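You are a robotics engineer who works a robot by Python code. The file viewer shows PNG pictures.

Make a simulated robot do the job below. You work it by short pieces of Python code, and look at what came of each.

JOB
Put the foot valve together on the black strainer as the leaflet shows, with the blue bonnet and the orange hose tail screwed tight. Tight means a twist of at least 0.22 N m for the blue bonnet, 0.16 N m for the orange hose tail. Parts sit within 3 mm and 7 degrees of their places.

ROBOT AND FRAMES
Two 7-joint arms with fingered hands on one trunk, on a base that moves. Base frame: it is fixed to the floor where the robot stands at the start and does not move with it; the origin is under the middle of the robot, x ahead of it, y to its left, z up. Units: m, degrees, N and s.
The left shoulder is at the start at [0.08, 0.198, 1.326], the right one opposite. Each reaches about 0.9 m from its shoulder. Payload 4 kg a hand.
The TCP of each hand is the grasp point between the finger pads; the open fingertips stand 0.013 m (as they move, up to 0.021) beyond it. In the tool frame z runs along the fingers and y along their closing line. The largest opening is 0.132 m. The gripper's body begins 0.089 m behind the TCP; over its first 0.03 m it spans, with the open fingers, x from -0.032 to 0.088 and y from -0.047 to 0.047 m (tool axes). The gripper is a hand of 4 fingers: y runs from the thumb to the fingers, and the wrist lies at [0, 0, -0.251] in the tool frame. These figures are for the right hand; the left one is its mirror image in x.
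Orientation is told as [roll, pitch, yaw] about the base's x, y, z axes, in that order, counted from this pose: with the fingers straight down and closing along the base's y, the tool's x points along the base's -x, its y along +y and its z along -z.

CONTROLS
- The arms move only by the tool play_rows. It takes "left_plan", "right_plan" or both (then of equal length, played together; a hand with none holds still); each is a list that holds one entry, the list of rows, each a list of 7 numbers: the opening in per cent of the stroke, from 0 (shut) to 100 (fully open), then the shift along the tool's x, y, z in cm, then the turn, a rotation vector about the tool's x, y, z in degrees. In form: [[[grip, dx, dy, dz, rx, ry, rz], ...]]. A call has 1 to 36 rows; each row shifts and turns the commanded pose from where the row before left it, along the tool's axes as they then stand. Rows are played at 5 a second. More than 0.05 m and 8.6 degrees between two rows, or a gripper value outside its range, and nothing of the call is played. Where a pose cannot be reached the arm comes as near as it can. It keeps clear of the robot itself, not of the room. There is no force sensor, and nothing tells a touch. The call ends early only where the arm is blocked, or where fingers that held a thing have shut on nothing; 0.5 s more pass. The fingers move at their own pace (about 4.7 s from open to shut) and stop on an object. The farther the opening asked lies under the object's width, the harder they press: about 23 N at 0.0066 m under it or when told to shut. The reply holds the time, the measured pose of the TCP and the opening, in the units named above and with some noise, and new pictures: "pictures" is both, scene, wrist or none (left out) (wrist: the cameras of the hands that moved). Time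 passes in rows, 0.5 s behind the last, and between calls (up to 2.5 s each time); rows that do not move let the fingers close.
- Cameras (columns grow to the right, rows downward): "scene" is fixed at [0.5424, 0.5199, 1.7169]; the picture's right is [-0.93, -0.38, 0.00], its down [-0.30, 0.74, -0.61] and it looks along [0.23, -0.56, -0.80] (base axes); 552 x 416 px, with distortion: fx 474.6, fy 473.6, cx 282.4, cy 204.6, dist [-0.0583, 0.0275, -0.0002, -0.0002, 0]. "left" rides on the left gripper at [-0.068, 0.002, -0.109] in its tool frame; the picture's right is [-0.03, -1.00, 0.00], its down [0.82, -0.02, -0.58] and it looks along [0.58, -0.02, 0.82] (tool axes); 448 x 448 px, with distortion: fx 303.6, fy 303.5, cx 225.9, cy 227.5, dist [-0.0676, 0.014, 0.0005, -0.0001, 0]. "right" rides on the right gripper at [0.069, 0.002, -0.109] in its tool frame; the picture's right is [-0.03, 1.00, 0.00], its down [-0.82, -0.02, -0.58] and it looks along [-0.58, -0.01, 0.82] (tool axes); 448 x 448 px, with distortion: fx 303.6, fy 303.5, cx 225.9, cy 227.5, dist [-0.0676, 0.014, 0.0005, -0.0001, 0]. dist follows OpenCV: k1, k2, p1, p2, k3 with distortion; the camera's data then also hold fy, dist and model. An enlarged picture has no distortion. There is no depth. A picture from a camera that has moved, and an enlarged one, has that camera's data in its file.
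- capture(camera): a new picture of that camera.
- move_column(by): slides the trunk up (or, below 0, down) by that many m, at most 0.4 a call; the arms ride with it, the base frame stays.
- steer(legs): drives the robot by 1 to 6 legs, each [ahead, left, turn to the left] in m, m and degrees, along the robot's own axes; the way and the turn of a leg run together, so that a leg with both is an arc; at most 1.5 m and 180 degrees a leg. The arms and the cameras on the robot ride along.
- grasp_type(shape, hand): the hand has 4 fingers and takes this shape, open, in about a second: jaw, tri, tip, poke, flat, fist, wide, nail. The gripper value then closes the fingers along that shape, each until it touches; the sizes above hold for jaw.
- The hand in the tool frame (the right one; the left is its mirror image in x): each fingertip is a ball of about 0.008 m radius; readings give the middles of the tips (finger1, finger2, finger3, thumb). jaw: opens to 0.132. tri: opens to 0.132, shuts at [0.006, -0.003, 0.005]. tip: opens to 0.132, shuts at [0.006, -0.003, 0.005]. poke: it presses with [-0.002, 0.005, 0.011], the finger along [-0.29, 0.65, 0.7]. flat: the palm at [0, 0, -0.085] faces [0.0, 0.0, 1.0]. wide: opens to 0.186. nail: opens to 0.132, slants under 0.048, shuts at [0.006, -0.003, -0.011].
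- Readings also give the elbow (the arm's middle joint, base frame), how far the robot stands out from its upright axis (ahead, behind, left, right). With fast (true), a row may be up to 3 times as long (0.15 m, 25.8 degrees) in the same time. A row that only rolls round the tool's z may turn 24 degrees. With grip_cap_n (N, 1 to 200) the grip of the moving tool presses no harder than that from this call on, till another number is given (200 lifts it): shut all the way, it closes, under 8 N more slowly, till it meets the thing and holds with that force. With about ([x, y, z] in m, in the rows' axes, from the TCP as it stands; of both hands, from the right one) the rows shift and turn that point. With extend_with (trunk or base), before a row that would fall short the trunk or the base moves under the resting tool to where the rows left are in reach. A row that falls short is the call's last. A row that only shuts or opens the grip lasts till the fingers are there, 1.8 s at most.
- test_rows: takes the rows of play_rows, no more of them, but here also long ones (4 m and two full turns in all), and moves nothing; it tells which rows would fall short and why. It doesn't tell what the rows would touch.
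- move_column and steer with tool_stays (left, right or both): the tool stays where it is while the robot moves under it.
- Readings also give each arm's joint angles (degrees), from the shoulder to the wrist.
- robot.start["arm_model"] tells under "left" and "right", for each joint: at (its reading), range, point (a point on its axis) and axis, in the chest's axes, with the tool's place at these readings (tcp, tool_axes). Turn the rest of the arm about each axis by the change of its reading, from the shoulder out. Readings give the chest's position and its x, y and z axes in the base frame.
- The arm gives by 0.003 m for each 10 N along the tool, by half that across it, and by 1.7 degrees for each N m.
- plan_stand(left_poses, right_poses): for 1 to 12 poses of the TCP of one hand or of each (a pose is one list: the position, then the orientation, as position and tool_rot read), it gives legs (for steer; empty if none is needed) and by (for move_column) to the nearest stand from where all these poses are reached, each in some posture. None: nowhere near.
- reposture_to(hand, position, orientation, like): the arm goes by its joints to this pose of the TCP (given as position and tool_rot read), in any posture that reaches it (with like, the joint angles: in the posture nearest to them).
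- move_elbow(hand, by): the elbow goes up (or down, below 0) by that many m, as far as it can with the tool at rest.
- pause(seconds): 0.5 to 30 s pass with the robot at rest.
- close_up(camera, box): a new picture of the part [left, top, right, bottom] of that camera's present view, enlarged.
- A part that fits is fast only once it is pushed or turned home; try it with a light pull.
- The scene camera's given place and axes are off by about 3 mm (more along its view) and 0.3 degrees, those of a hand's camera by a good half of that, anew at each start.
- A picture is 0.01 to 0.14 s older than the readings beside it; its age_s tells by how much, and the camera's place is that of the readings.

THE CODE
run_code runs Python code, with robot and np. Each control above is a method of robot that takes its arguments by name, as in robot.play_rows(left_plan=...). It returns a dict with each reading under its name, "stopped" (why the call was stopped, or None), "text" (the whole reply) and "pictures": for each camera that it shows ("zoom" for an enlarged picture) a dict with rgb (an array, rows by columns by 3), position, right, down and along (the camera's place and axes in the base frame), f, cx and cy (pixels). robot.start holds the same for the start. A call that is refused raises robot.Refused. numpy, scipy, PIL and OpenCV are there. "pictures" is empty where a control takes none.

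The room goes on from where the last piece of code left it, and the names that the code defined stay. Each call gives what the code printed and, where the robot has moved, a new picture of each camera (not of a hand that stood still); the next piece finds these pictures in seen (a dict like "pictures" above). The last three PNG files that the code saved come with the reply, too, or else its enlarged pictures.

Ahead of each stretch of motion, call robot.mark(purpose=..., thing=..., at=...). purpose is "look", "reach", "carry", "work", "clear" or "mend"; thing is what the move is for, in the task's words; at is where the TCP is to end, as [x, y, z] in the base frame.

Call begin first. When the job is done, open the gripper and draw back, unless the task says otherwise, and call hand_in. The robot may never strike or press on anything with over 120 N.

Request:
begin()

```text
The code runs in /workdir/runs/start0.
clock: 0.0
left_position: [0.3566, 0.1557, 0.9872]
left_tool_rot: [0.0, -0.2, 0.0]
left_finger_gap: 0.1318
left_shape: jaw
left_fingertips: [[-0.018, 0.0741, 0.0049], [0.0179, 0.0741, 0.0052], [0.0176, -0.0741, 0.0053], [-0.0187, -0.0727, 0.0054]]
left_joint angles: [-8.7, -56.6, 94.5, 80.3, 106.0, 163.7, -155.3]
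left_elbow: [0.0712, 0.1995, 1.1226]
right_position: [0.422, -0.1781, 0.9883]
right_tool_rot: [-0.1, 0.0, -0.1]
right_finger_gap: 0.1318
right_shape: jaw
right_fingertips: [[0.0177, 0.0739, 0.0049], [-0.0176, 0.0739, 0.0054], [-0.0177, -0.0744, 0.005], [0.0179, -0.0735, 0.0055]]
right_joint angles: [-3.2, -37.4, 92.3, 63.2, 106.0, 163.7, 19.2]
right_elbow: [0.1386, -0.1961, 1.1269]
trunk travel left (down, up): [-0.736, 0.104]
robot x, y, heading: [-0.0021, -0.0013, 0.1]
stands out: [0.48, 0.275, 0.279, 0.275]
chest position: [0.0027, -0.0005, 1.3289]
chest axes: [[1.0, 0.0, -0.0011], [0.0, 1.0, 0.0], [0.0011, 0.0, 1.0]]
at 0 s; pictures: scene, right, left
```

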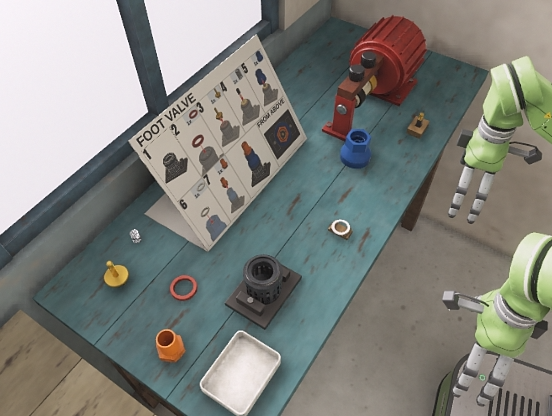

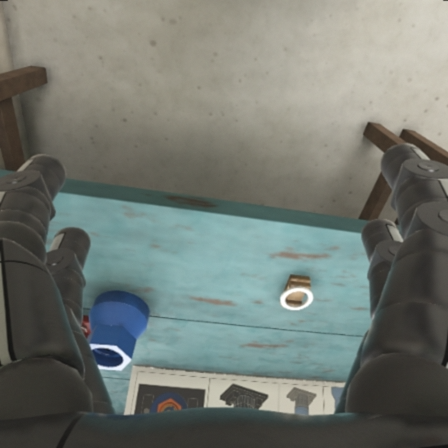

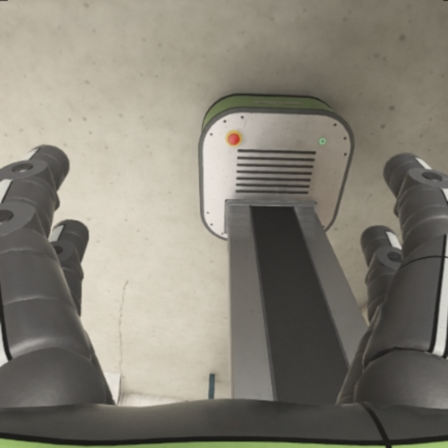

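```python
print(robot.start.keys())
print(robot.start['arm_model'])
from PIL import Image
def cu(cam, box, name):
    r = robot.close_up(camera=cam, box=box)
    p = r['pictures']['zoom']
    Image.fromarray(p['rgb']).save(name)
    return p
p=cu('scene',[125,30,315,255],'a.png')
print({k:v for k,v in p.items() if k!='rgb'}, p['rgb'].shape)
p=cu('scene',[125,80,225,190],'b.png')
p=cu('scene',[195,35,305,145],'c.png')
```

```text
dict_keys(['stopped', 'text', 'clock', 'left_position', 'left_tool_rot', 'left_finger_gap', 'left_shape', 'left_fingertips', 'left_joint angles', 'left_elbow', 'right_position', 'right_tool_rot', 'right_finger_gap', 'right_shape', 'right_fingertips', 'right_joint angles', 'right_elbow', 'trunk travel left (down, up)', 'robot x, y, heading', 'stands out', 'chest position', 'chest axes', 'pictures', 'arm_model'])
{'left': {'at': [-8.69, -56.6, 94.52, 80.32, 106.0, 163.69, -155.32], 'range': [[-107.0, 107.0], [-66.0, 124.0], [-26.0, 95.0], [2.0, 147.0], [-164.0, 164.0], [-164.0, 164.0], [-172.0, 172.0]], 'point': [[0.0785, 0.1976, 0.0973], [0.0786, 0.1976, -0.0028], [-0.0599, 0.2187, -0.0954], [0.0703, 0.1989, -0.2056], [0.1722, 0.1833, -0.191], [0.3527, 0.1557, -0.0927], [0.3531, 0.1556, -0.1627]], 'axis': [[-0.0011, 0.0, 1.0], [-0.1511, -0.9885, -0.0001], [-0.1511, -0.9885, -0.0001], [-0.1511, -0.9885, -0.0001], [-0.8704, 0.1331, -0.474], [-0.7893, 0.362, 0.4959], [-0.005, 0.0008, 1.0]], 'slides': [False, False, False, False, False, False, False], 'tcp': [0.354, 0.1555, -0.344], 'tool_axes': [[-1.0, 0.0, -0.005], [0.0, 1.0, -0.0008], [0.005, -0.0008, -1.0]]}, 'right': {'at': [-3.16, -37.44, 92.27, 63.18, 106.0, 163.68, 19.16], 'range': [[-107.0, 107.0], [-66.0, 124.0], [-26.0, 95.0], [2.0, 147.0], [-164.0, 164.0], [-164.0, 164.0], [-172.0, 172.0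]], 'point': [[0.0785, -0.1975, 0.0973], [0.0786, -0.1975, -0.0028], [-0.0232, -0.2031, -0.1362], [0.1346, -0.1944, -0.2033], [0.2376, -0.1887, -0.1892], [0.4204, -0.1786, -0.0916], [0.4205, -0.1786, -0.1616]], 'axis': [[0.0011, 0.0, -1.0], [0.0551, -0.9985, 0.0001], [0.0551, -0.9985, 0.0001], [0.0551, -0.9985, 0.0001], [0.881, 0.0487, 0.4706], [0.8186, 0.2841, -0.4991], [0.0013, 0.0, -1.0]], 'slides': [False, False, False, False, False, False, False], 'tcp': [0.4207, -0.1786, -0.3429], 'tool_axes': [[-1.0, 0.0, -0.0013], [0.0, 1.0, 0.0], [0.0013, 0.0, -1.0]]}}
{'position': array([0.5424, 0.5199, 1.7169]), 'right': array([-0.9267, -0.3757,  0.    ]), 'down': array([-0.2989,  0.7374, -0.6057]), 'along': array([ 0.2276, -0.5613, -0.7957]), 'f': 868.4, 'cx': 391.7, 'cy': 324.1, 'age_s': 0.05} (417, 552, 3)
at 0 s; pictures: a.png, b.png, c.png
```

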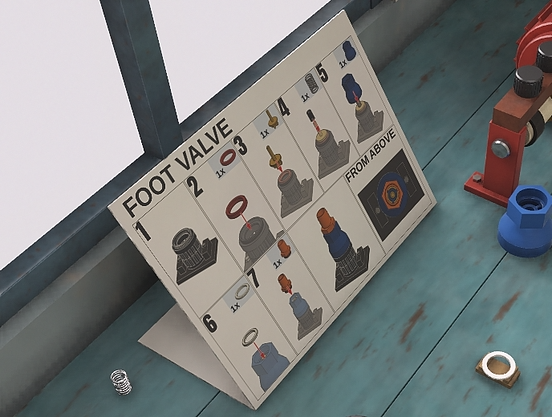

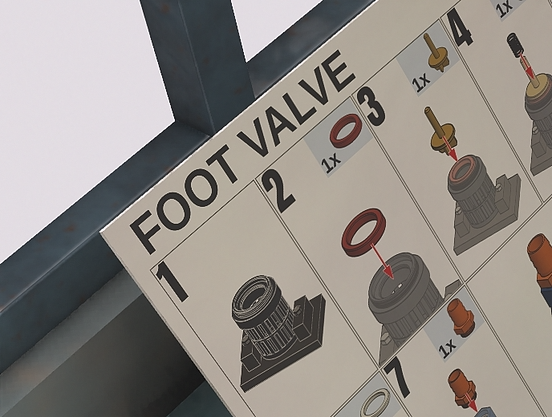

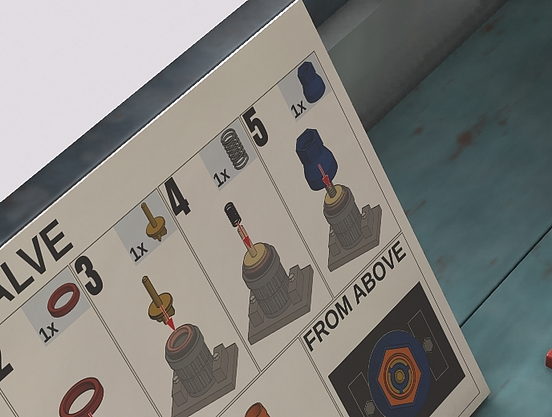

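```python
import cv2
def zoomc(cam,cx,cy,w=92):
    if cam=='scene': h=w*416/552
    else: h=w
    r = robot.close_up(camera=cam, box=[cx-w/2,cy-h/2,cx+w/2,cy+h/2])
    return r['pictures']['zoom']
def tile(ps,cols,name):
    ims=[p['rgb'] if isinstance(p,dict) else p for p in ps]
    H=max(i.shape[0] for i in ims);W=max(i.shape[1] for i in ims)
    rows=(len(ims)+cols-1)//cols
    out=np.zeros((rows*H,cols*W,3),np.uint8)
    for k,i in enumerate(ims):
        out[(k//cols)*H:(k//cols)*H+i.shape[0],(k%cols)*W:(k%cols)*W+i.shape[1]]=i
    Image.fromarray(out).save(name)
L=[zoomc('scene',*c) for c in [(185,160),(230,115),(262,85),(212,213),(240,185),(275,140)]]
tile(L[:2],2,'a.png');tile(L[2:4],2,'b.png');tile(L[4:],2,'c.png')
```

```text
at 0 s; pictures: a.png, b.png, c.png
```

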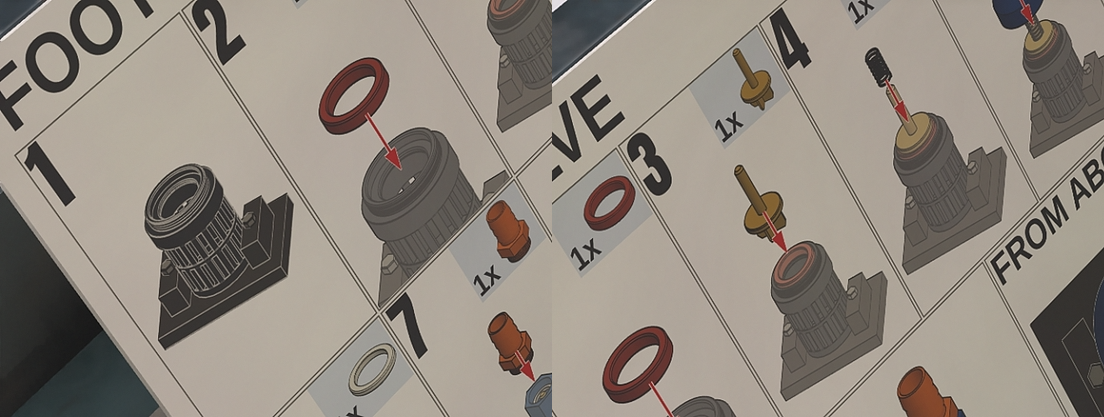

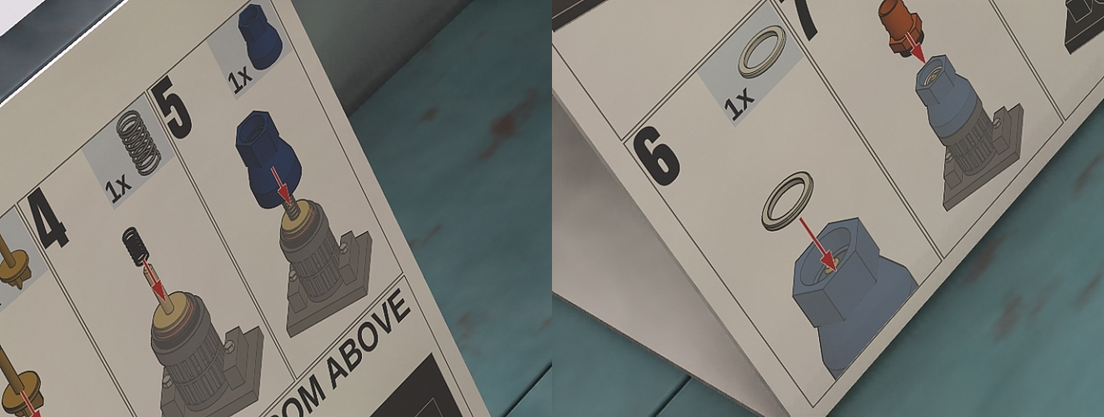

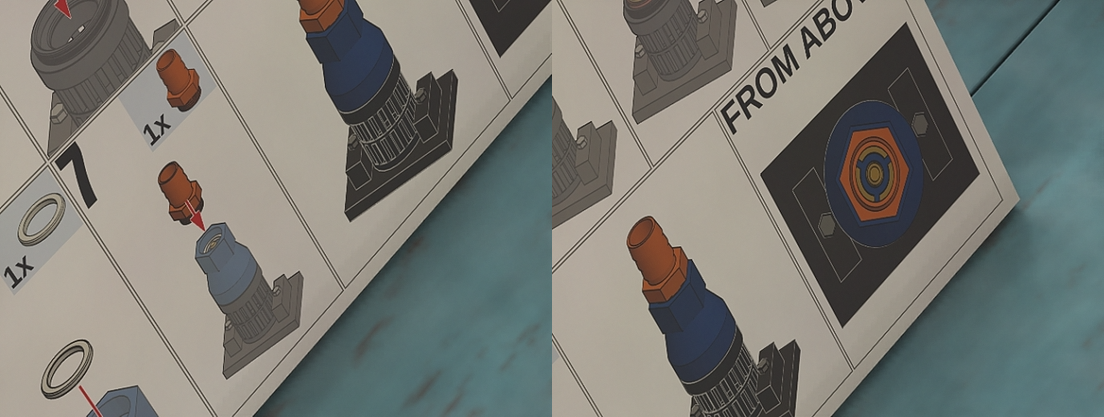

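```python
names=['strainer','ring','poppet','spring','tail','washer','bonnet','other','tray']
cs=[(263,288),(183,287),(116,274),(135,236),(170,346),(341,228),(356,148),(418,124),(241,372)]
Z={n:zoomc('scene',*c) for n,c in zip(names,cs)}
tile([Z[n] for n in names[:4]],2,'a.png');tile([Z[n] for n in names[4:8]],2,'b.png')
for n in names: print(n,{k:v for k,v in Z[n].items() if k in('f','cx','cy')})
```

```text
strainer {'f': 2825.0, 'cx': 392.0, 'cy': -290.6}
ring {'f': 2808.1, 'cx': 867.8, 'cy': -283.4}
poppet {'f': 2777.2, 'cx': 1259.1, 'cy': -202.9}
spring {'f': 2797.3, 'cx': 1151.2, 'cy': 21.1}
tail {'f': 2768.3, 'cx': 938.1, 'cy': -626.2}
washer {'f': 2835.7, 'cx': -75.3, 'cy': 67.7}
bonnet {'f': 2828.0, 'cx': -164.7, 'cy': 547.9}
other {'f': 2792.3, 'cx': -528.8, 'cy': 687.7}
tray {'f': 2774.8, 'cx': 520.8, 'cy': -781.2}
at 0 s; pictures: a.png, b.png
```

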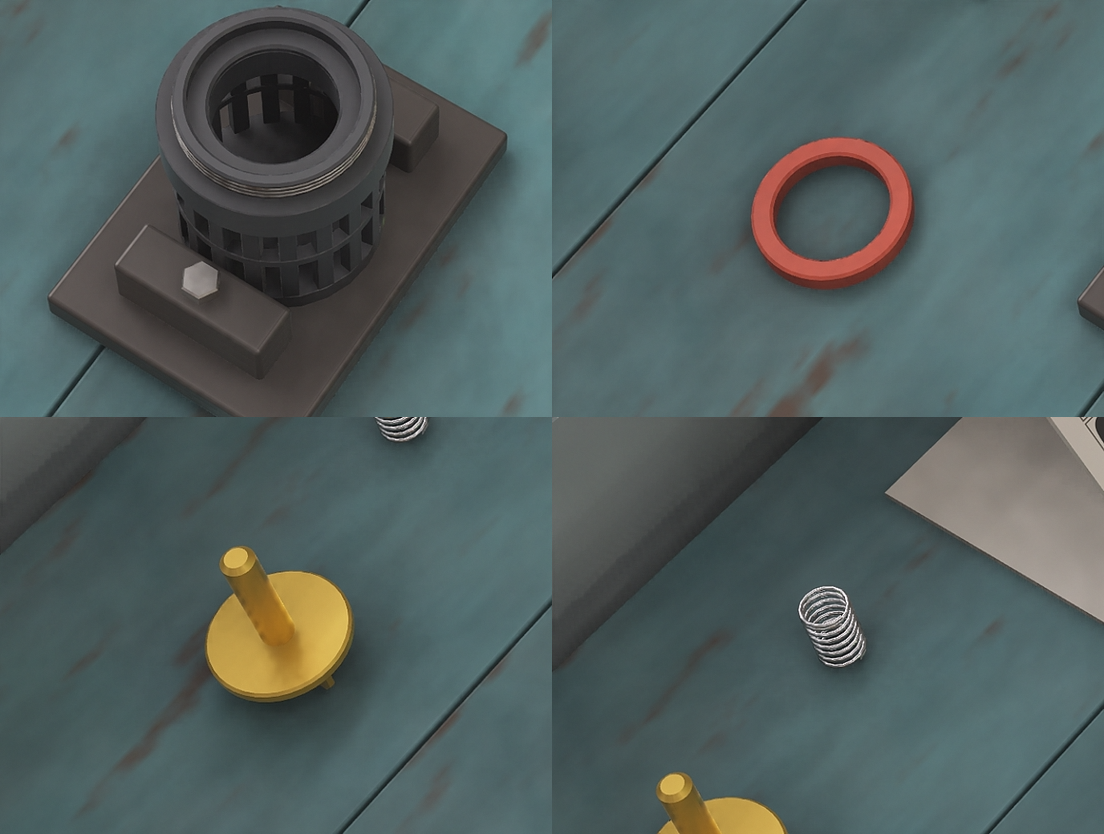

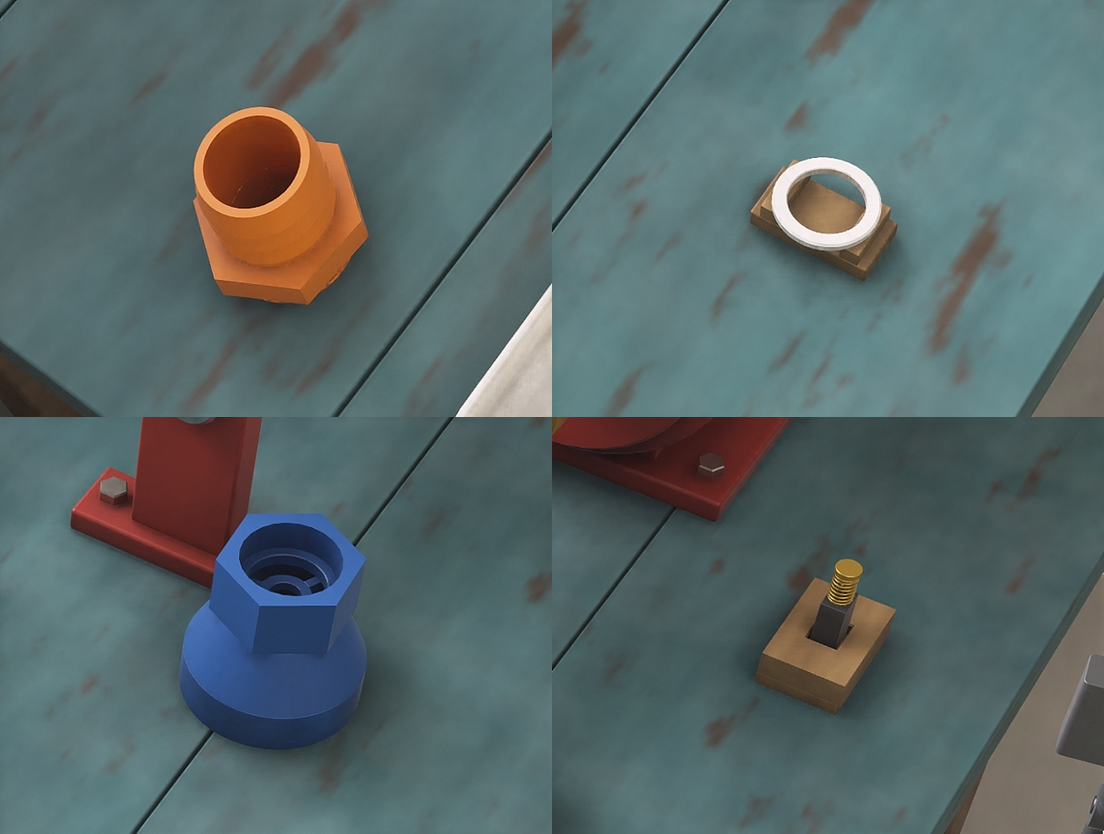

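```python
R1=zoomc('right',297,295,75);R2=zoomc('right',118,332,100)
tile([R1,R2],2,'a.png')
print({k:v for k,v in R1.items() if k!='rgb'})
print({k:v for k,v in R2.items() if k!='rgb'})
print({k:v for k,v in robot.start['pictures']['right'].items() if k!='rgb'})
print({k:v for k,v in robot.start['pictures']['left'].items() if k!='rgb'})
print({k:v for k,v in robot.start['pictures']['scene'].items() if k!='rgb'})
S0=robot.start['pictures']['scene']
Image.fromarray(S0['rgb']).resize((1104,832),Image.LANCZOS).save('b.png')
```

```text
{'position': array([ 0.3553, -0.1765,  1.0971]), 'right': array([0.0248, 0.9997, 0.0012]), 'down': array([ 0.8158, -0.0209,  0.578 ]), 'along': array([ 0.5779, -0.0134, -0.816 ]), 'f': 1773.4, 'cx': -196.7, 'cy': -175.5, 'age_s': 0.042}
{'position': array([ 0.3553, -0.1765,  1.0971]), 'right': array([0.0248, 0.9997, 0.0012]), 'down': array([ 0.8158, -0.0209,  0.578 ]), 'along': array([ 0.5779, -0.0134, -0.816 ]), 'f': 1293.4, 'cx': 695.6, 'cy': -233.0, 'age_s': 0.042}
{'position': array([ 0.3553, -0.1765,  1.0971]), 'right': array([0.0248, 0.9997, 0.0012]), 'down': array([ 0.8158, -0.0209,  0.578 ]), 'along': array([ 0.5779, -0.0134, -0.816 ]), 'f': 303.6, 'cx': 225.9, 'cy': 227.5, 'fy': 303.5, 'dist': array([-0.0676,  0.014 ,  0.0005, -0.0001,  0.    ]), 'model': 'radial', 'age_s': 0.042}
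{'position': array([0.4237, 0.1575, 1.0961]), 'right': array([ 2.510e-02, -9.997e-01, -1.000e-04]), 'down': array([-0.8171, -0.0207,  0.5762]), 'along': array([-0.576 , -0.0144, -0.8174]), 'f': 303.6, 'cx': 225.9, 'cy': 227.5, 'fy': 303.5, 'dist': array([-0.0676,  0.014 ,  0.0005, -0.0001,  0.    ]), 'model': 'radial', 'age_s': 0.042}
{'position': array([0.5424, 0.5199, 1.7169]), 'right': array([-0.9267, -0.3757,  0.    ]), 'down': array([-0.2989,  0.7374, -0.6057]), 'along': array([ 0.2276, -0.5613, -0.7957]), 'f': 474.6, 'cx': 282.4, 'cy': 204.6, 'fy': 473.6, 'dist': array([-0.0583,  0.0275, -0.0002, -0.0002,  0.    ]), 'model': 'radial', 'age_s': 0.05}
at 0 s; pictures: a.png, b.png
```

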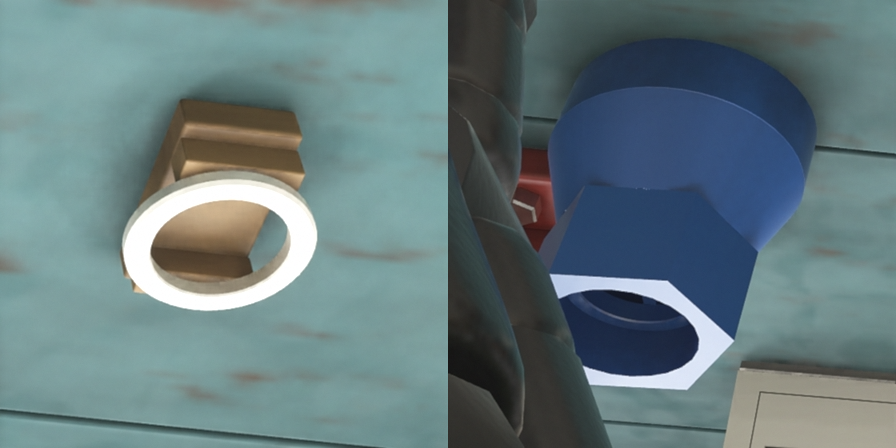

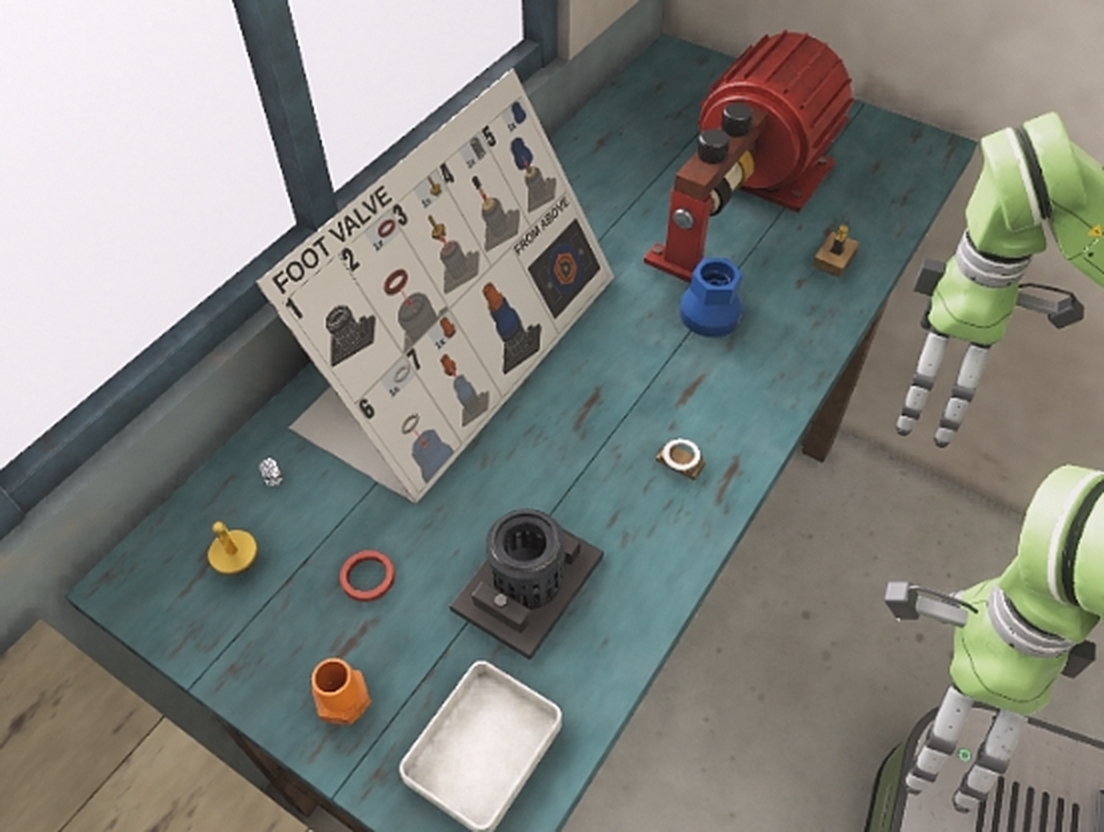

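```python
from scipy.spatial.transform import Rotation as Rot
from scipy.optimize import least_squares
def camR(p):
    M=np.array([p['right'],p['down'],p['along']],float)
    U,_,Vt=np.linalg.svd(M); return U@Vt
def ray(p,u,v):
    if 'dist' in p and p['dist'] is not None:
        K=np.array([[p['f'],0,p['cx']],[0,p.get('fy',p['f']),p['cy']],[0,0,1]])
        x,y=cv2.undistortPoints(np.array([[[u,v]]],float),K,np.array(p['dist']))[0,0]
    else:
        x=(u-p['cx'])/p['f'];y=(v-p['cy'])/p['f']
    d=camR(p).T@np.array([x,y,1.]);return np.array(p['position'],float),d/np.linalg.norm(d)
def proj(p,X):
    X=np.atleast_2d(X).astype(float)
    c=(X-np.array(p['position']))@camR(p).T
    x=c[:,0]/c[:,2];y=c[:,1]/c[:,2]
    if 'dist' in p and p['dist'] is not None:
        k1,k2,p1,p2,k3=p['dist'];r2=x*x+y*y;s=1+k1*r2+k2*r2*r2+k3*r2**3
        x,y=x*s+2*p1*x*y+p2*(r2+2*x*x),y*s+p1*(r2+2*y*y)+2*p2*x*y
    return np.stack([p['f']*x+p['cx'],p.get('fy',p['f'])*y+p['cy']],1)
def onz(p,u,v,z):
    o,d=ray(p,u,v);return o+d*(z-o[2])/d[2]
def tri(*obs):
    A=np.zeros((3,3));b=np.zeros(3);rs=[ray(*o) for o in obs]
    for o,d in rs:
        M=np.eye(3)-np.outer(d,d);A+=M;b+=M@o
    X=np.linalg.solve(A,b)
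    return X,[np.linalg.norm(np.cross(X-o,d)) for o,d in rs]
np.set_printoptions(precision=4,suppress=True)
print('washer',tri((Z['washer'],827-552,201),(R1,220,246)))
print('stand corner',tri((Z['washer'],864-552,280),(R1,296,112)))
print('stand corner',tri((Z['washer'],897-552,234),(R1,181,99)))
print('bonnet top',tri((Z['bonnet'],290,559-417),(R2,622-448,333)))
print('leaflet corner',tri((S0,612/2,280/2),(R2,742-448,363)))
```

```text
washer (array([ 0.6494, -0.093 ,  0.8384]), [np.float64(0.0020883842572163728), np.float64(0.0020883842572163476)])
stand corner (array([ 0.6276, -0.0758,  0.8207]), [np.float64(0.001945973843481266), np.float64(0.0019459738434811956)])
stand corner (array([ 0.6224, -0.1007,  0.8209]), [np.float64(0.002379915423764121), np.float64(0.002379915423763974)])
bonnet top (array([ 0.6837, -0.3264,  0.8953]), [np.float64(0.0020571138081437244), np.float64(0.002057113808143747)])
leaflet corner (array([ 0.8226, -0.3389,  0.8225]), [np.float64(0.003602596452075069), np.float64(0.003602596452074949)])
at 0 s; pictures: none, as the robot has not moved
```

```python
T=0.8205
for n,(u,v) in dict(c1=(68,597),c2=(663,33),c3=(978,143),e1=(557,830),e2=(770,492),lf1=(417,503),lf2=(612,280),lf3=(290,428),tray1=(482,662),tray2=(562,715),tray3=(400,770),motorfoot=(645,262),motorfoot2=(797,209),brush=(836,262)).items():
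    print(n,onz(S0,u/2,v/2,T))
print('leaflet top', [onz(S0,258/2,280/2,z) for z in (1.0,1.05,1.1)],[onz(S0,513/2,68/2,z) for z in (1.0,1.05,1.1)])
print('ring',onz(Z['ring'],833-552,209,T+0.008))
print('poppet',onz(Z['poppet'],280,634-417,T+0.02))
print('spring',onz(Z['spring'],842-552,648-417,T))
print('tail',onz(Z['tail'],285,220,T+0.02))
print('bonnet',onz(Z['bonnet'],272,680-417,T))
print('strainer',[onz(Z['strainer'],273,98,T+h) for h in (0.06,0.08,0.1)])
print('plate',[onz(Z['strainer'],*uv,T+0.01) for uv in ((49,298),(507,133))])
for n in ['strainer','ring','poppet','spring','tail','washer','bonnet']:
    Image.fromarray(Z[n]['rgb']).resize((1104,834),Image.LANCZOS).save(n+'.png')
Z['strainer2']=zoomc('scene',263,276);Z['strainer3']=zoomc('scene',263,300)
Image.fromarray(Z['strainer2']['rgb']).resize((1104,834),Image.LANCZOS).save('a.png')
Image.fromarray(Z['strainer3']['rgb']).resize((1104,834),Image.LANCZOS).save('b.png')
```

```text
c1 [1.1872 0.3119 0.8205]
c2 [ 0.9487 -0.9328  0.8205]
c3 [ 0.4036 -0.8287  0.8205]
e1 [0.6272 0.3293 0.8205]
e2 [ 0.5428 -0.0906  0.8205]
lf1 [0.9012 0.07   0.8205]
lf2 [ 0.8218 -0.3359  0.8205]
lf3 [1.0874 0.0346 0.8205]
tray1 [0.7563 0.2105 0.8205]
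tray2 [0.6627 0.2302 0.8205]
tray3 [0.7821 0.3353 0.8205]
motorfoot [ 0.7925 -0.3848  0.8205]
motorfoot2 [ 0.6272 -0.5695  0.8205]
brush [ 0.5525 -0.4834  0.8205]
leaflet top [array([ 1.1161, -0.0237,  1.    ]), array([1.076 , 0.0142, 1.05  ]), array([1.036 , 0.0521, 1.1   ])] [array([ 1.0241, -0.4861,  1.    ]), array([ 0.9905, -0.4159,  1.05  ]), array([ 0.9569, -0.3458,  1.1   ])]
ring [0.9057 0.1717 0.8285]
poppet [1.0453 0.2064 0.8405]
spring [1.0651 0.1039 0.8205]
tail [0.8595 0.299  0.8405]
bonnet [ 0.6822 -0.3264  0.8205]
strainer [array([0.757 , 0.0974, 0.8805]), array([0.7518, 0.1075, 0.9005]), array([0.7467, 0.1176, 0.9205])]
plate [array([0.8095, 0.1718, 0.8305]), array([0.6874, 0.0539, 0.8305])]
at 0 s; pictures: bonnet.png, a.png, b.png
```

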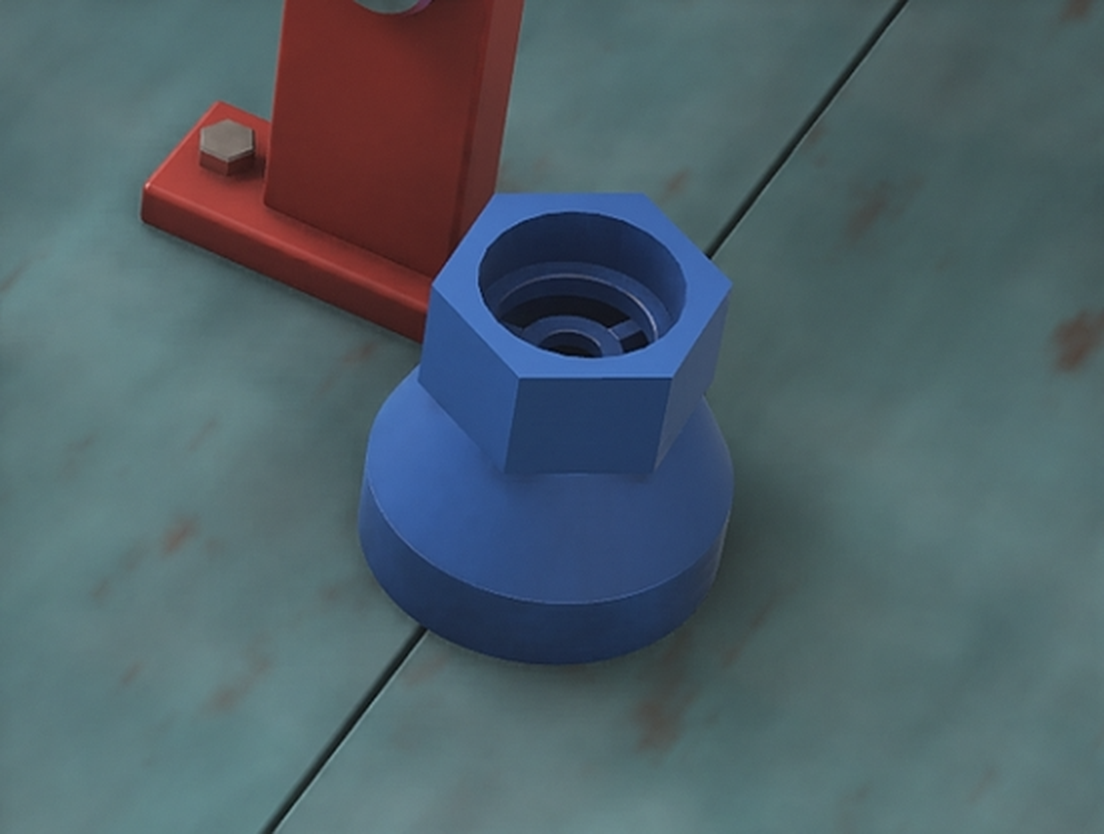

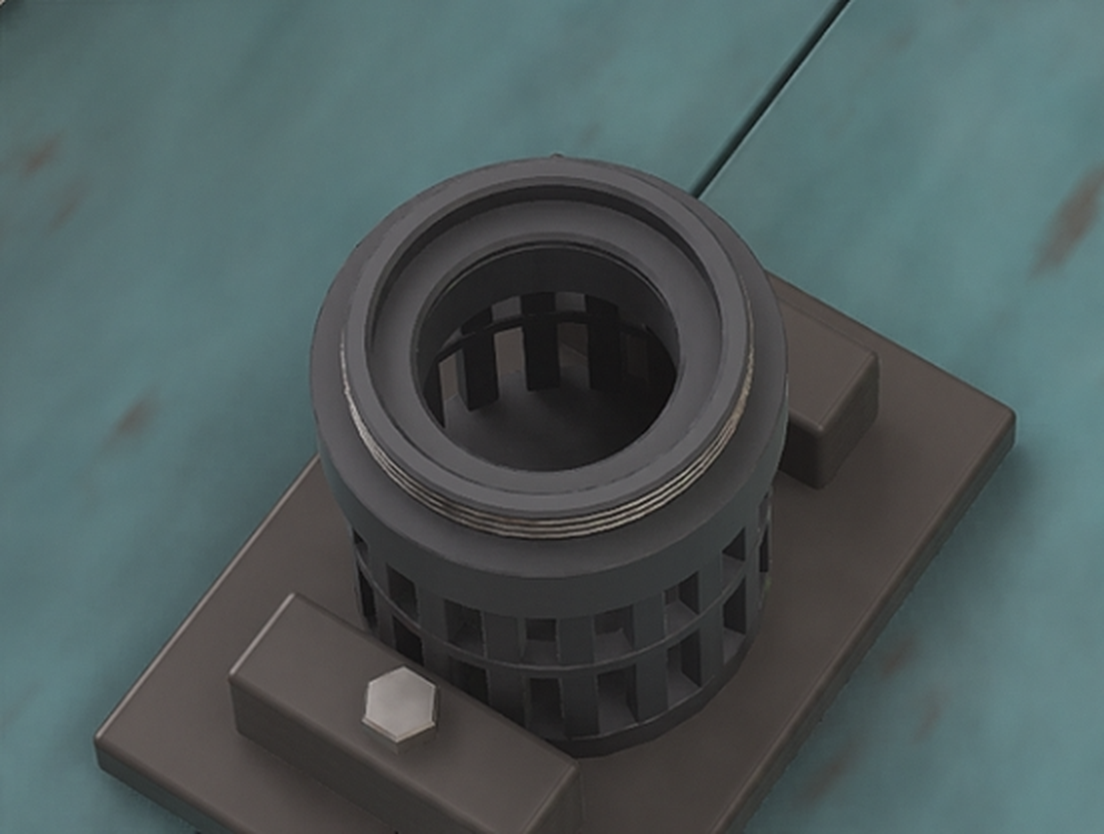

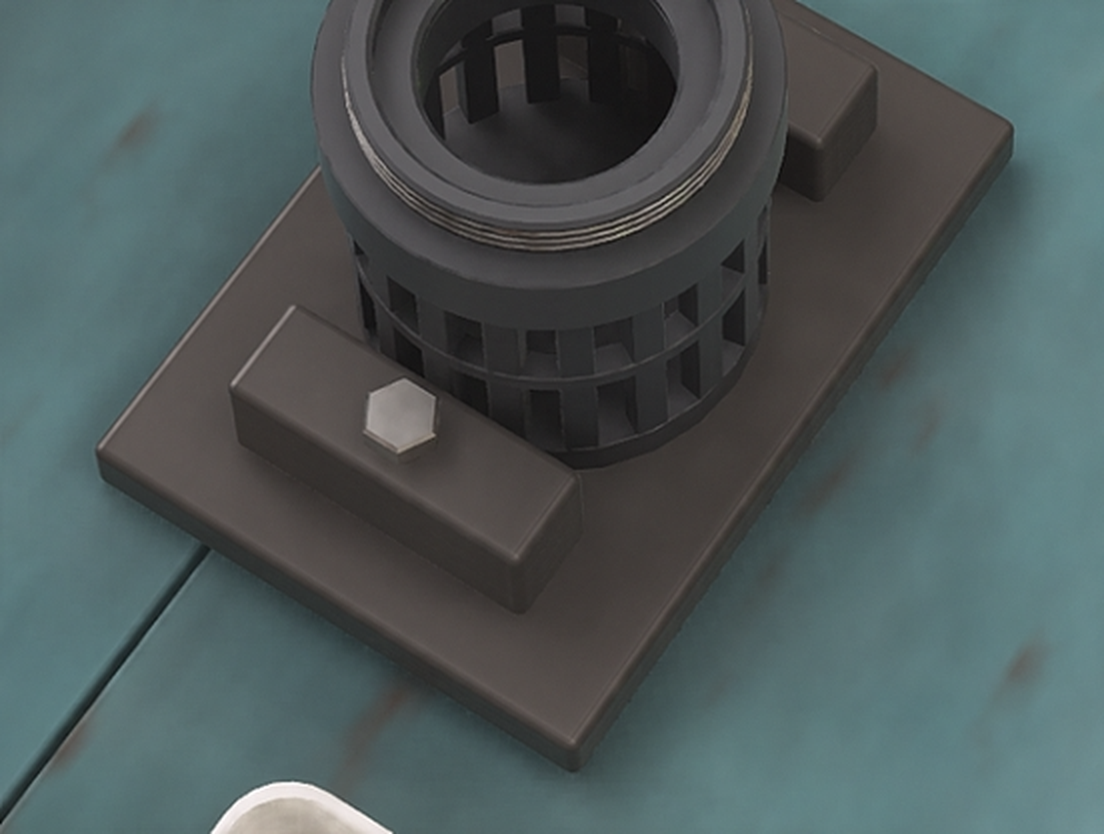

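```python
from scipy.ndimage import map_coordinates, gaussian_filter
def zavg(cam,cx,cy,w=92,n=3):
    ps=[zoomc(cam,cx,cy,w) for _ in range(n)]
    p=dict(ps[-1]);p['rgb']=np.mean([q['rgb'].astype(float) for q in ps],0).round().astype(np.uint8)
    for k in ('position','right','down','along'): p[k]=np.mean([q[k] for q in ps],0)
    return p
def crop(p,box,s,name=None,gamma=1.0):
    im=p['rgb'][box[1]:box[3],box[0]:box[2]]
    im=(255*(im/255.)**gamma).astype(np.uint8)
    im=cv2.resize(im,None,fx=s,fy=s,interpolation=cv2.INTER_CUBIC)
    if name: Image.fromarray(im).save(name)
    return im
for n,c in zip(names[:7],[(263,280)]+cs[1:7]): Z[n]=zavg('scene',*c)
tile([crop(Z['ring'],(180,120,380,310),3),crop(Z['poppet'],(180,110,380,300),3),crop(Z['spring'],(220,150,340,264),5),crop(Z['washer'],(190,140,360,295),3.5)],2,'a.png')
crop(Z['tail'],(160,90,400,320),4,'b.png');None
```

```text
at 0 s; pictures: a.png, b.png
```

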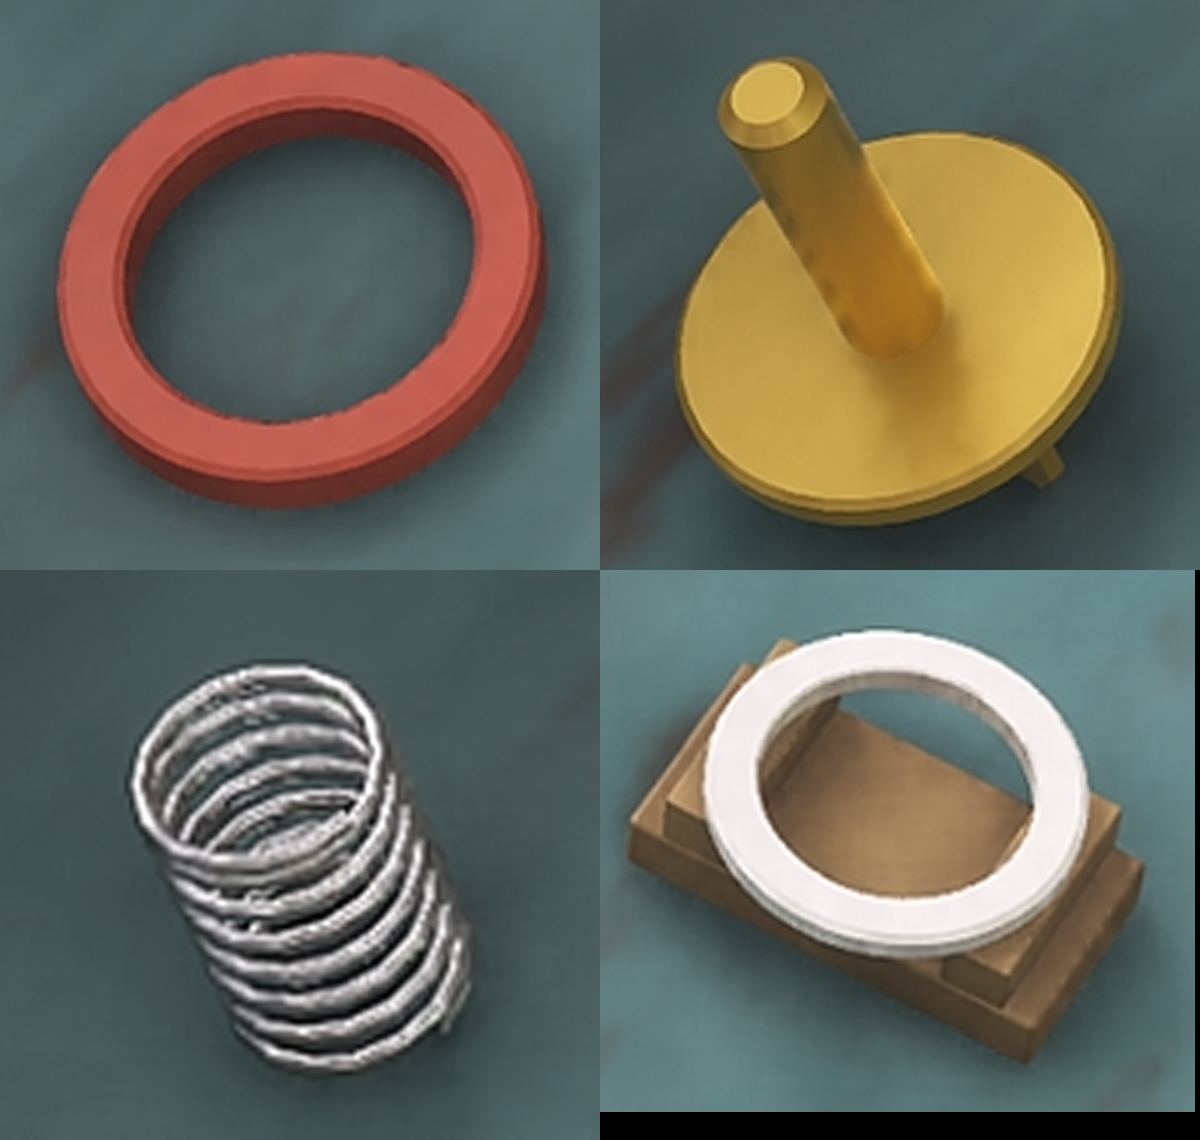

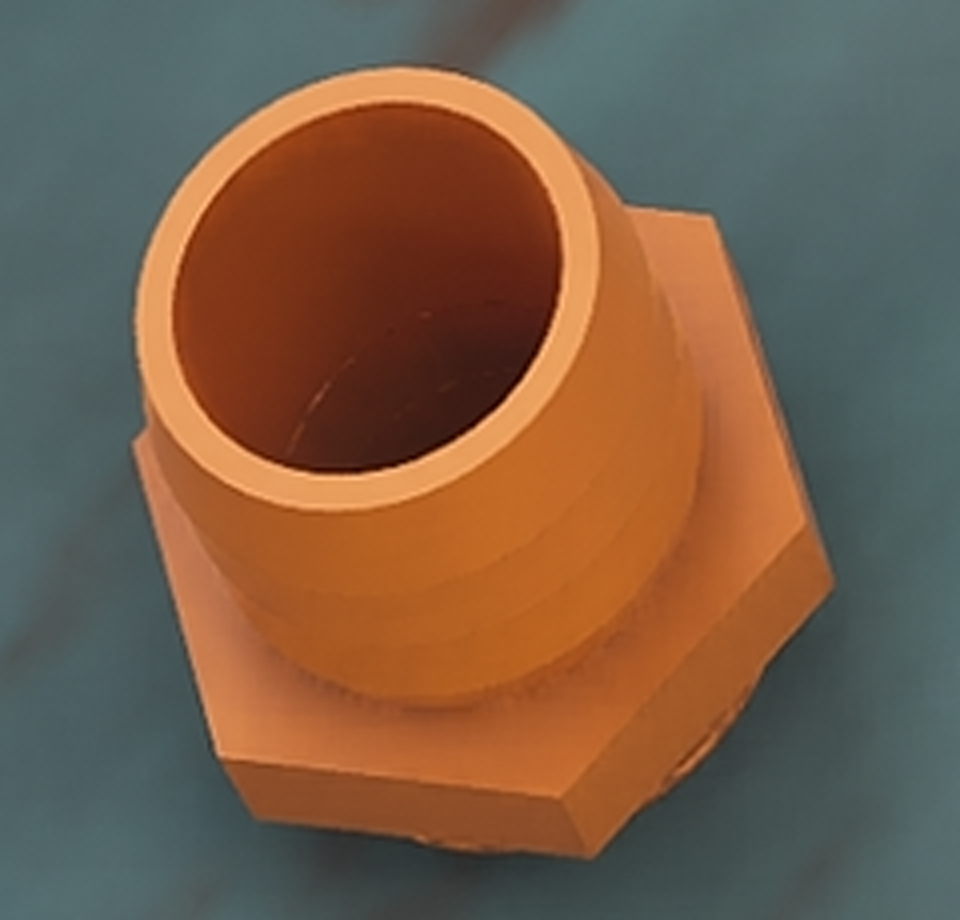

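```python
def circ_z(p,pts,z):
    P=np.array([onz(p,u,v,z)[:2] for u,v in pts])
    A=np.c_[2*P,np.ones(len(P))];s=np.linalg.lstsq(A,(P**2).sum(1),rcond=None)[0]
    r=np.sqrt(s[2]+s[0]**2+s[1]**2);return s[:2],r,np.std(np.linalg.norm(P-s[:2],axis=1))
def circ_axis(p,pts,c,z0,r=None):
    def f(x):
        P=np.array([onz(p,u,v,x[0])[:2] for u,v in pts]);return np.linalg.norm(P-c,axis=1)-(x[1] if r is None else r)
    s=least_squares(f,[z0,0.02]);return s.x[0],(s.x[1] if r is None else r),np.std(s.fun)
def un(pts,box,s,off=(0,0)): return [((u-off[0]+0.5)/s-0.5+box[0],(v-off[1]+0.5)/s-0.5+box[1]) for u,v in pts]
# ring
p=Z['ring'];b=(180,120)
top_in=un([(322,108),(240,127),(170,182),(128,262),(400,122),(455,170),(476,240),(440,335),(350,408),(265,423),(180,395)],b,3)
c,r,e=circ_z(p,top_in,T+0.007);print('ring inner',c,r,e)
print('ring in bottom',circ_axis(p,un([(335,136),(250,153),(180,207),(420,157)],b,3),c,T,r))
print('ring outer top',circ_axis(p,un([(58,290),(85,190),(200,82),(335,51),(470,95),(110,420),(270,479),(430,425),(520,320)],b,3),c,T))
print('ring outer bottom',circ_axis(p,un([(285,508),(160,475),(420,468),(510,380)],b,3),c,T,0.0283))
# poppet
p=Z['poppet'];b=(180,110);o=(600,0)
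disc=un([(682,355),(715,257),(945,134),(1060,175),(1105,275),(1060,400),(950,483),(845,499),(730,457)],b,3,o)
for h in (0.02,0.025):
    c,r,e=circ_z(p,disc,T+h);print('disc',c,r,e)
    print(' stem top',circ_axis(p,un([(731,98),(745,71),(775,62),(803,87),(790,115),(760,125)],b,3,o),c,T+0.06))
    print(' stem shoulder',circ_axis(p,un([(718,110),(735,141),(765,150),(805,135),(826,98)],b,3,o),c,T+0.06))
    print(' fin',onz(p,*un([(1055,478)],b,3,o)[0],T)[:2]-c)
# spring
p=Z['spring'];b=(220,150);o=(0,570)
c,r,e=circ_z(p,un([(240,1025),(280,1056),(330,1065),(390,1052),(440,1015),(468,965)],b,5,o),T+0.0008);print('spring bottom',c,r,e)
tp=un([(138,785),(165,718),(220,680),(280,669),(345,690),(377,750),(355,810),(300,850),(235,862),(170,843)],b,5,o)
print('spring top',circ_axis(p,tp,c,T+0.03), circ_z(p,tp,T+0.03))
# washer
p=Z['washer'];b=(190,140);o=(600,570)
print('washer out',circ_z(p,un([(703,780),(760,670),(885,628),(1020,672),(1089,790),(1040,900),(905,945),(770,900)],b,3.5,o),0.838))
print('washer in',circ_z(p,un([(757,775),(800,700),(885,670),(985,702),(1037,790),(1000,868),(905,899),(805,868)],b,3.5,o),0.838))
# tail
p=Z['tail'];b=(160,90)
hx=un([(133,442),(220,755),(561,797),(806,522),(712,215)],b,4)
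for h in (0.022,0.028):
    c,r,e=circ_z(p,hx,T+h);print('tail hex',c,r,e,[np.degrees(np.arctan2(*(onz(p,*q,T+h)[:2]-c)[::-1]))%60 for q in hx])
    print(' hex bottom',circ_axis(p,un([(255,820),(593,859),(834,585)],b,4),c,T+0.01,r))
    print(' top',circ_axis(p,un([(136,325),(200,160),(400,67),(560,130),(600,250),(530,420),(340,511),(190,460)],b,4),c,T+0.06))
    print(' root',circ_axis(p,un([(280,655),(440,708),(600,645),(690,510),(703,420)],b,4),c,T+0.03))
    print(' thread',circ_axis(p,un([(480,851),(715,752)],b,4),c,T,0.02))
```

```text
ring inner [0.9067 0.1708] 0.02033997970994223 0.0003188634578793682
ring in bottom (np.float64(0.82066796729293), np.float64(0.02033997970994223), np.float64(0.0001683159015043902))
ring outer top (np.float64(0.8282449114271365), np.float64(0.027853846435121964), np.float64(0.00021100768667316796))
ring outer bottom (np.float64(0.8220383426513692), 0.0283, np.float64(0.0002558126188282944))
disc [1.0464 0.2058] 0.024515345617556326 0.00016760904041092234
 stem top (np.float64(0.892337340528957), np.float64(0.004136876473994776), np.float64(0.00013502260831678333))
 stem shoulder (np.float64(0.8901136775761314), np.float64(0.006059845205062356), np.float64(0.00012190473172789012))
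 fin [-0.0188  0.0043]
disc [1.0435 0.2076] 0.02437548171056933 0.00016665280444324757
 stem top (np.float64(0.8970415975708232), np.float64(0.00411327496736412), np.float64(0.00013425228307733947))
 stem shoulder (np.float64(0.8948306232795007), np.float64(0.006025272692449166), np.float64(0.0001212092460368583))
 fin [-0.0159  0.0025]
spring bottom [1.0655 0.1034] 0.009061388008230083 3.663227629530488e-05
spring top (np.float64(0.848562350212457), np.float64(0.008750748262589838), np.float64(0.00013382352301807642)) (array([1.0644, 0.1045]), np.float64(0.00873210550481849), np.float64(0.0001060034387228949))
washer out (array([ 0.6483, -0.0911]), np.float64(0.02065457926579091), np.float64(0.00013227555757991345))
washer in (array([ 0.6482, -0.0912]), np.float64(0.014946432144944987), np.float64(0.00013866221570381026))
tail hex [0.8628 0.2975] 0.02781444066971709 3.5880971696656205e-05 [np.float64(15.428116636282251), np.float64(15.360456079589525), np.float64(15.270817216176255), np.float64(15.092760672908184), np.float64(15.255442520369328)]
 hex bottom (np.float64(0.8280248927579534), np.float64(0.02781444066971709), np.float64(0.00015466021297898185))
 top (np.float64(0.8840273027221351), np.float64(0.017895900409551364), np.float64(0.00016333254574354394))
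 root (np.float64(0.8453202610576741), np.float64(0.019368312318463813), np.float64(0.0001900684325790294))
 thread (np.float64(0.812918405973206), 0.02, np.float64(4.825002139622302e-05))
tail hex [0.8606 0.2991] 0.02762358220216857 3.563476191829004e-05 [np.float64(15.428116636277089), np.float64(15.360456079585987), np.float64(15.270817216177818), np.float64(15.092760672913158), np.float64(15.255442520372824)]
 hex bottom (np.float64(0.8341242252704181), np.float64(0.02762358220216857), np.float64(0.00015359860523230193))
 top (np.float64(0.8897423507838107), np.float64(0.017773101431253383), np.float64(0.00016221178262291675))
 root (np.float64(0.8513008608798245), np.float64(0.019235396765103083), np.float64(0.00018876421203200362))
 thread (np.float64(0.8195122045787557), 0.02, np.float64(6.0559596202783283e-05))
at 0 s; pictures: none, as the robot has not moved
```

```python
crop(Z['strainer'],(140,40,410,370),3.5,'a.png',0.7)
crop(Z['bonnet'],(165,85,385,345),4.5,'b.png',0.8);None
```

```text
at 0 s; pictures: a.png, b.png
```

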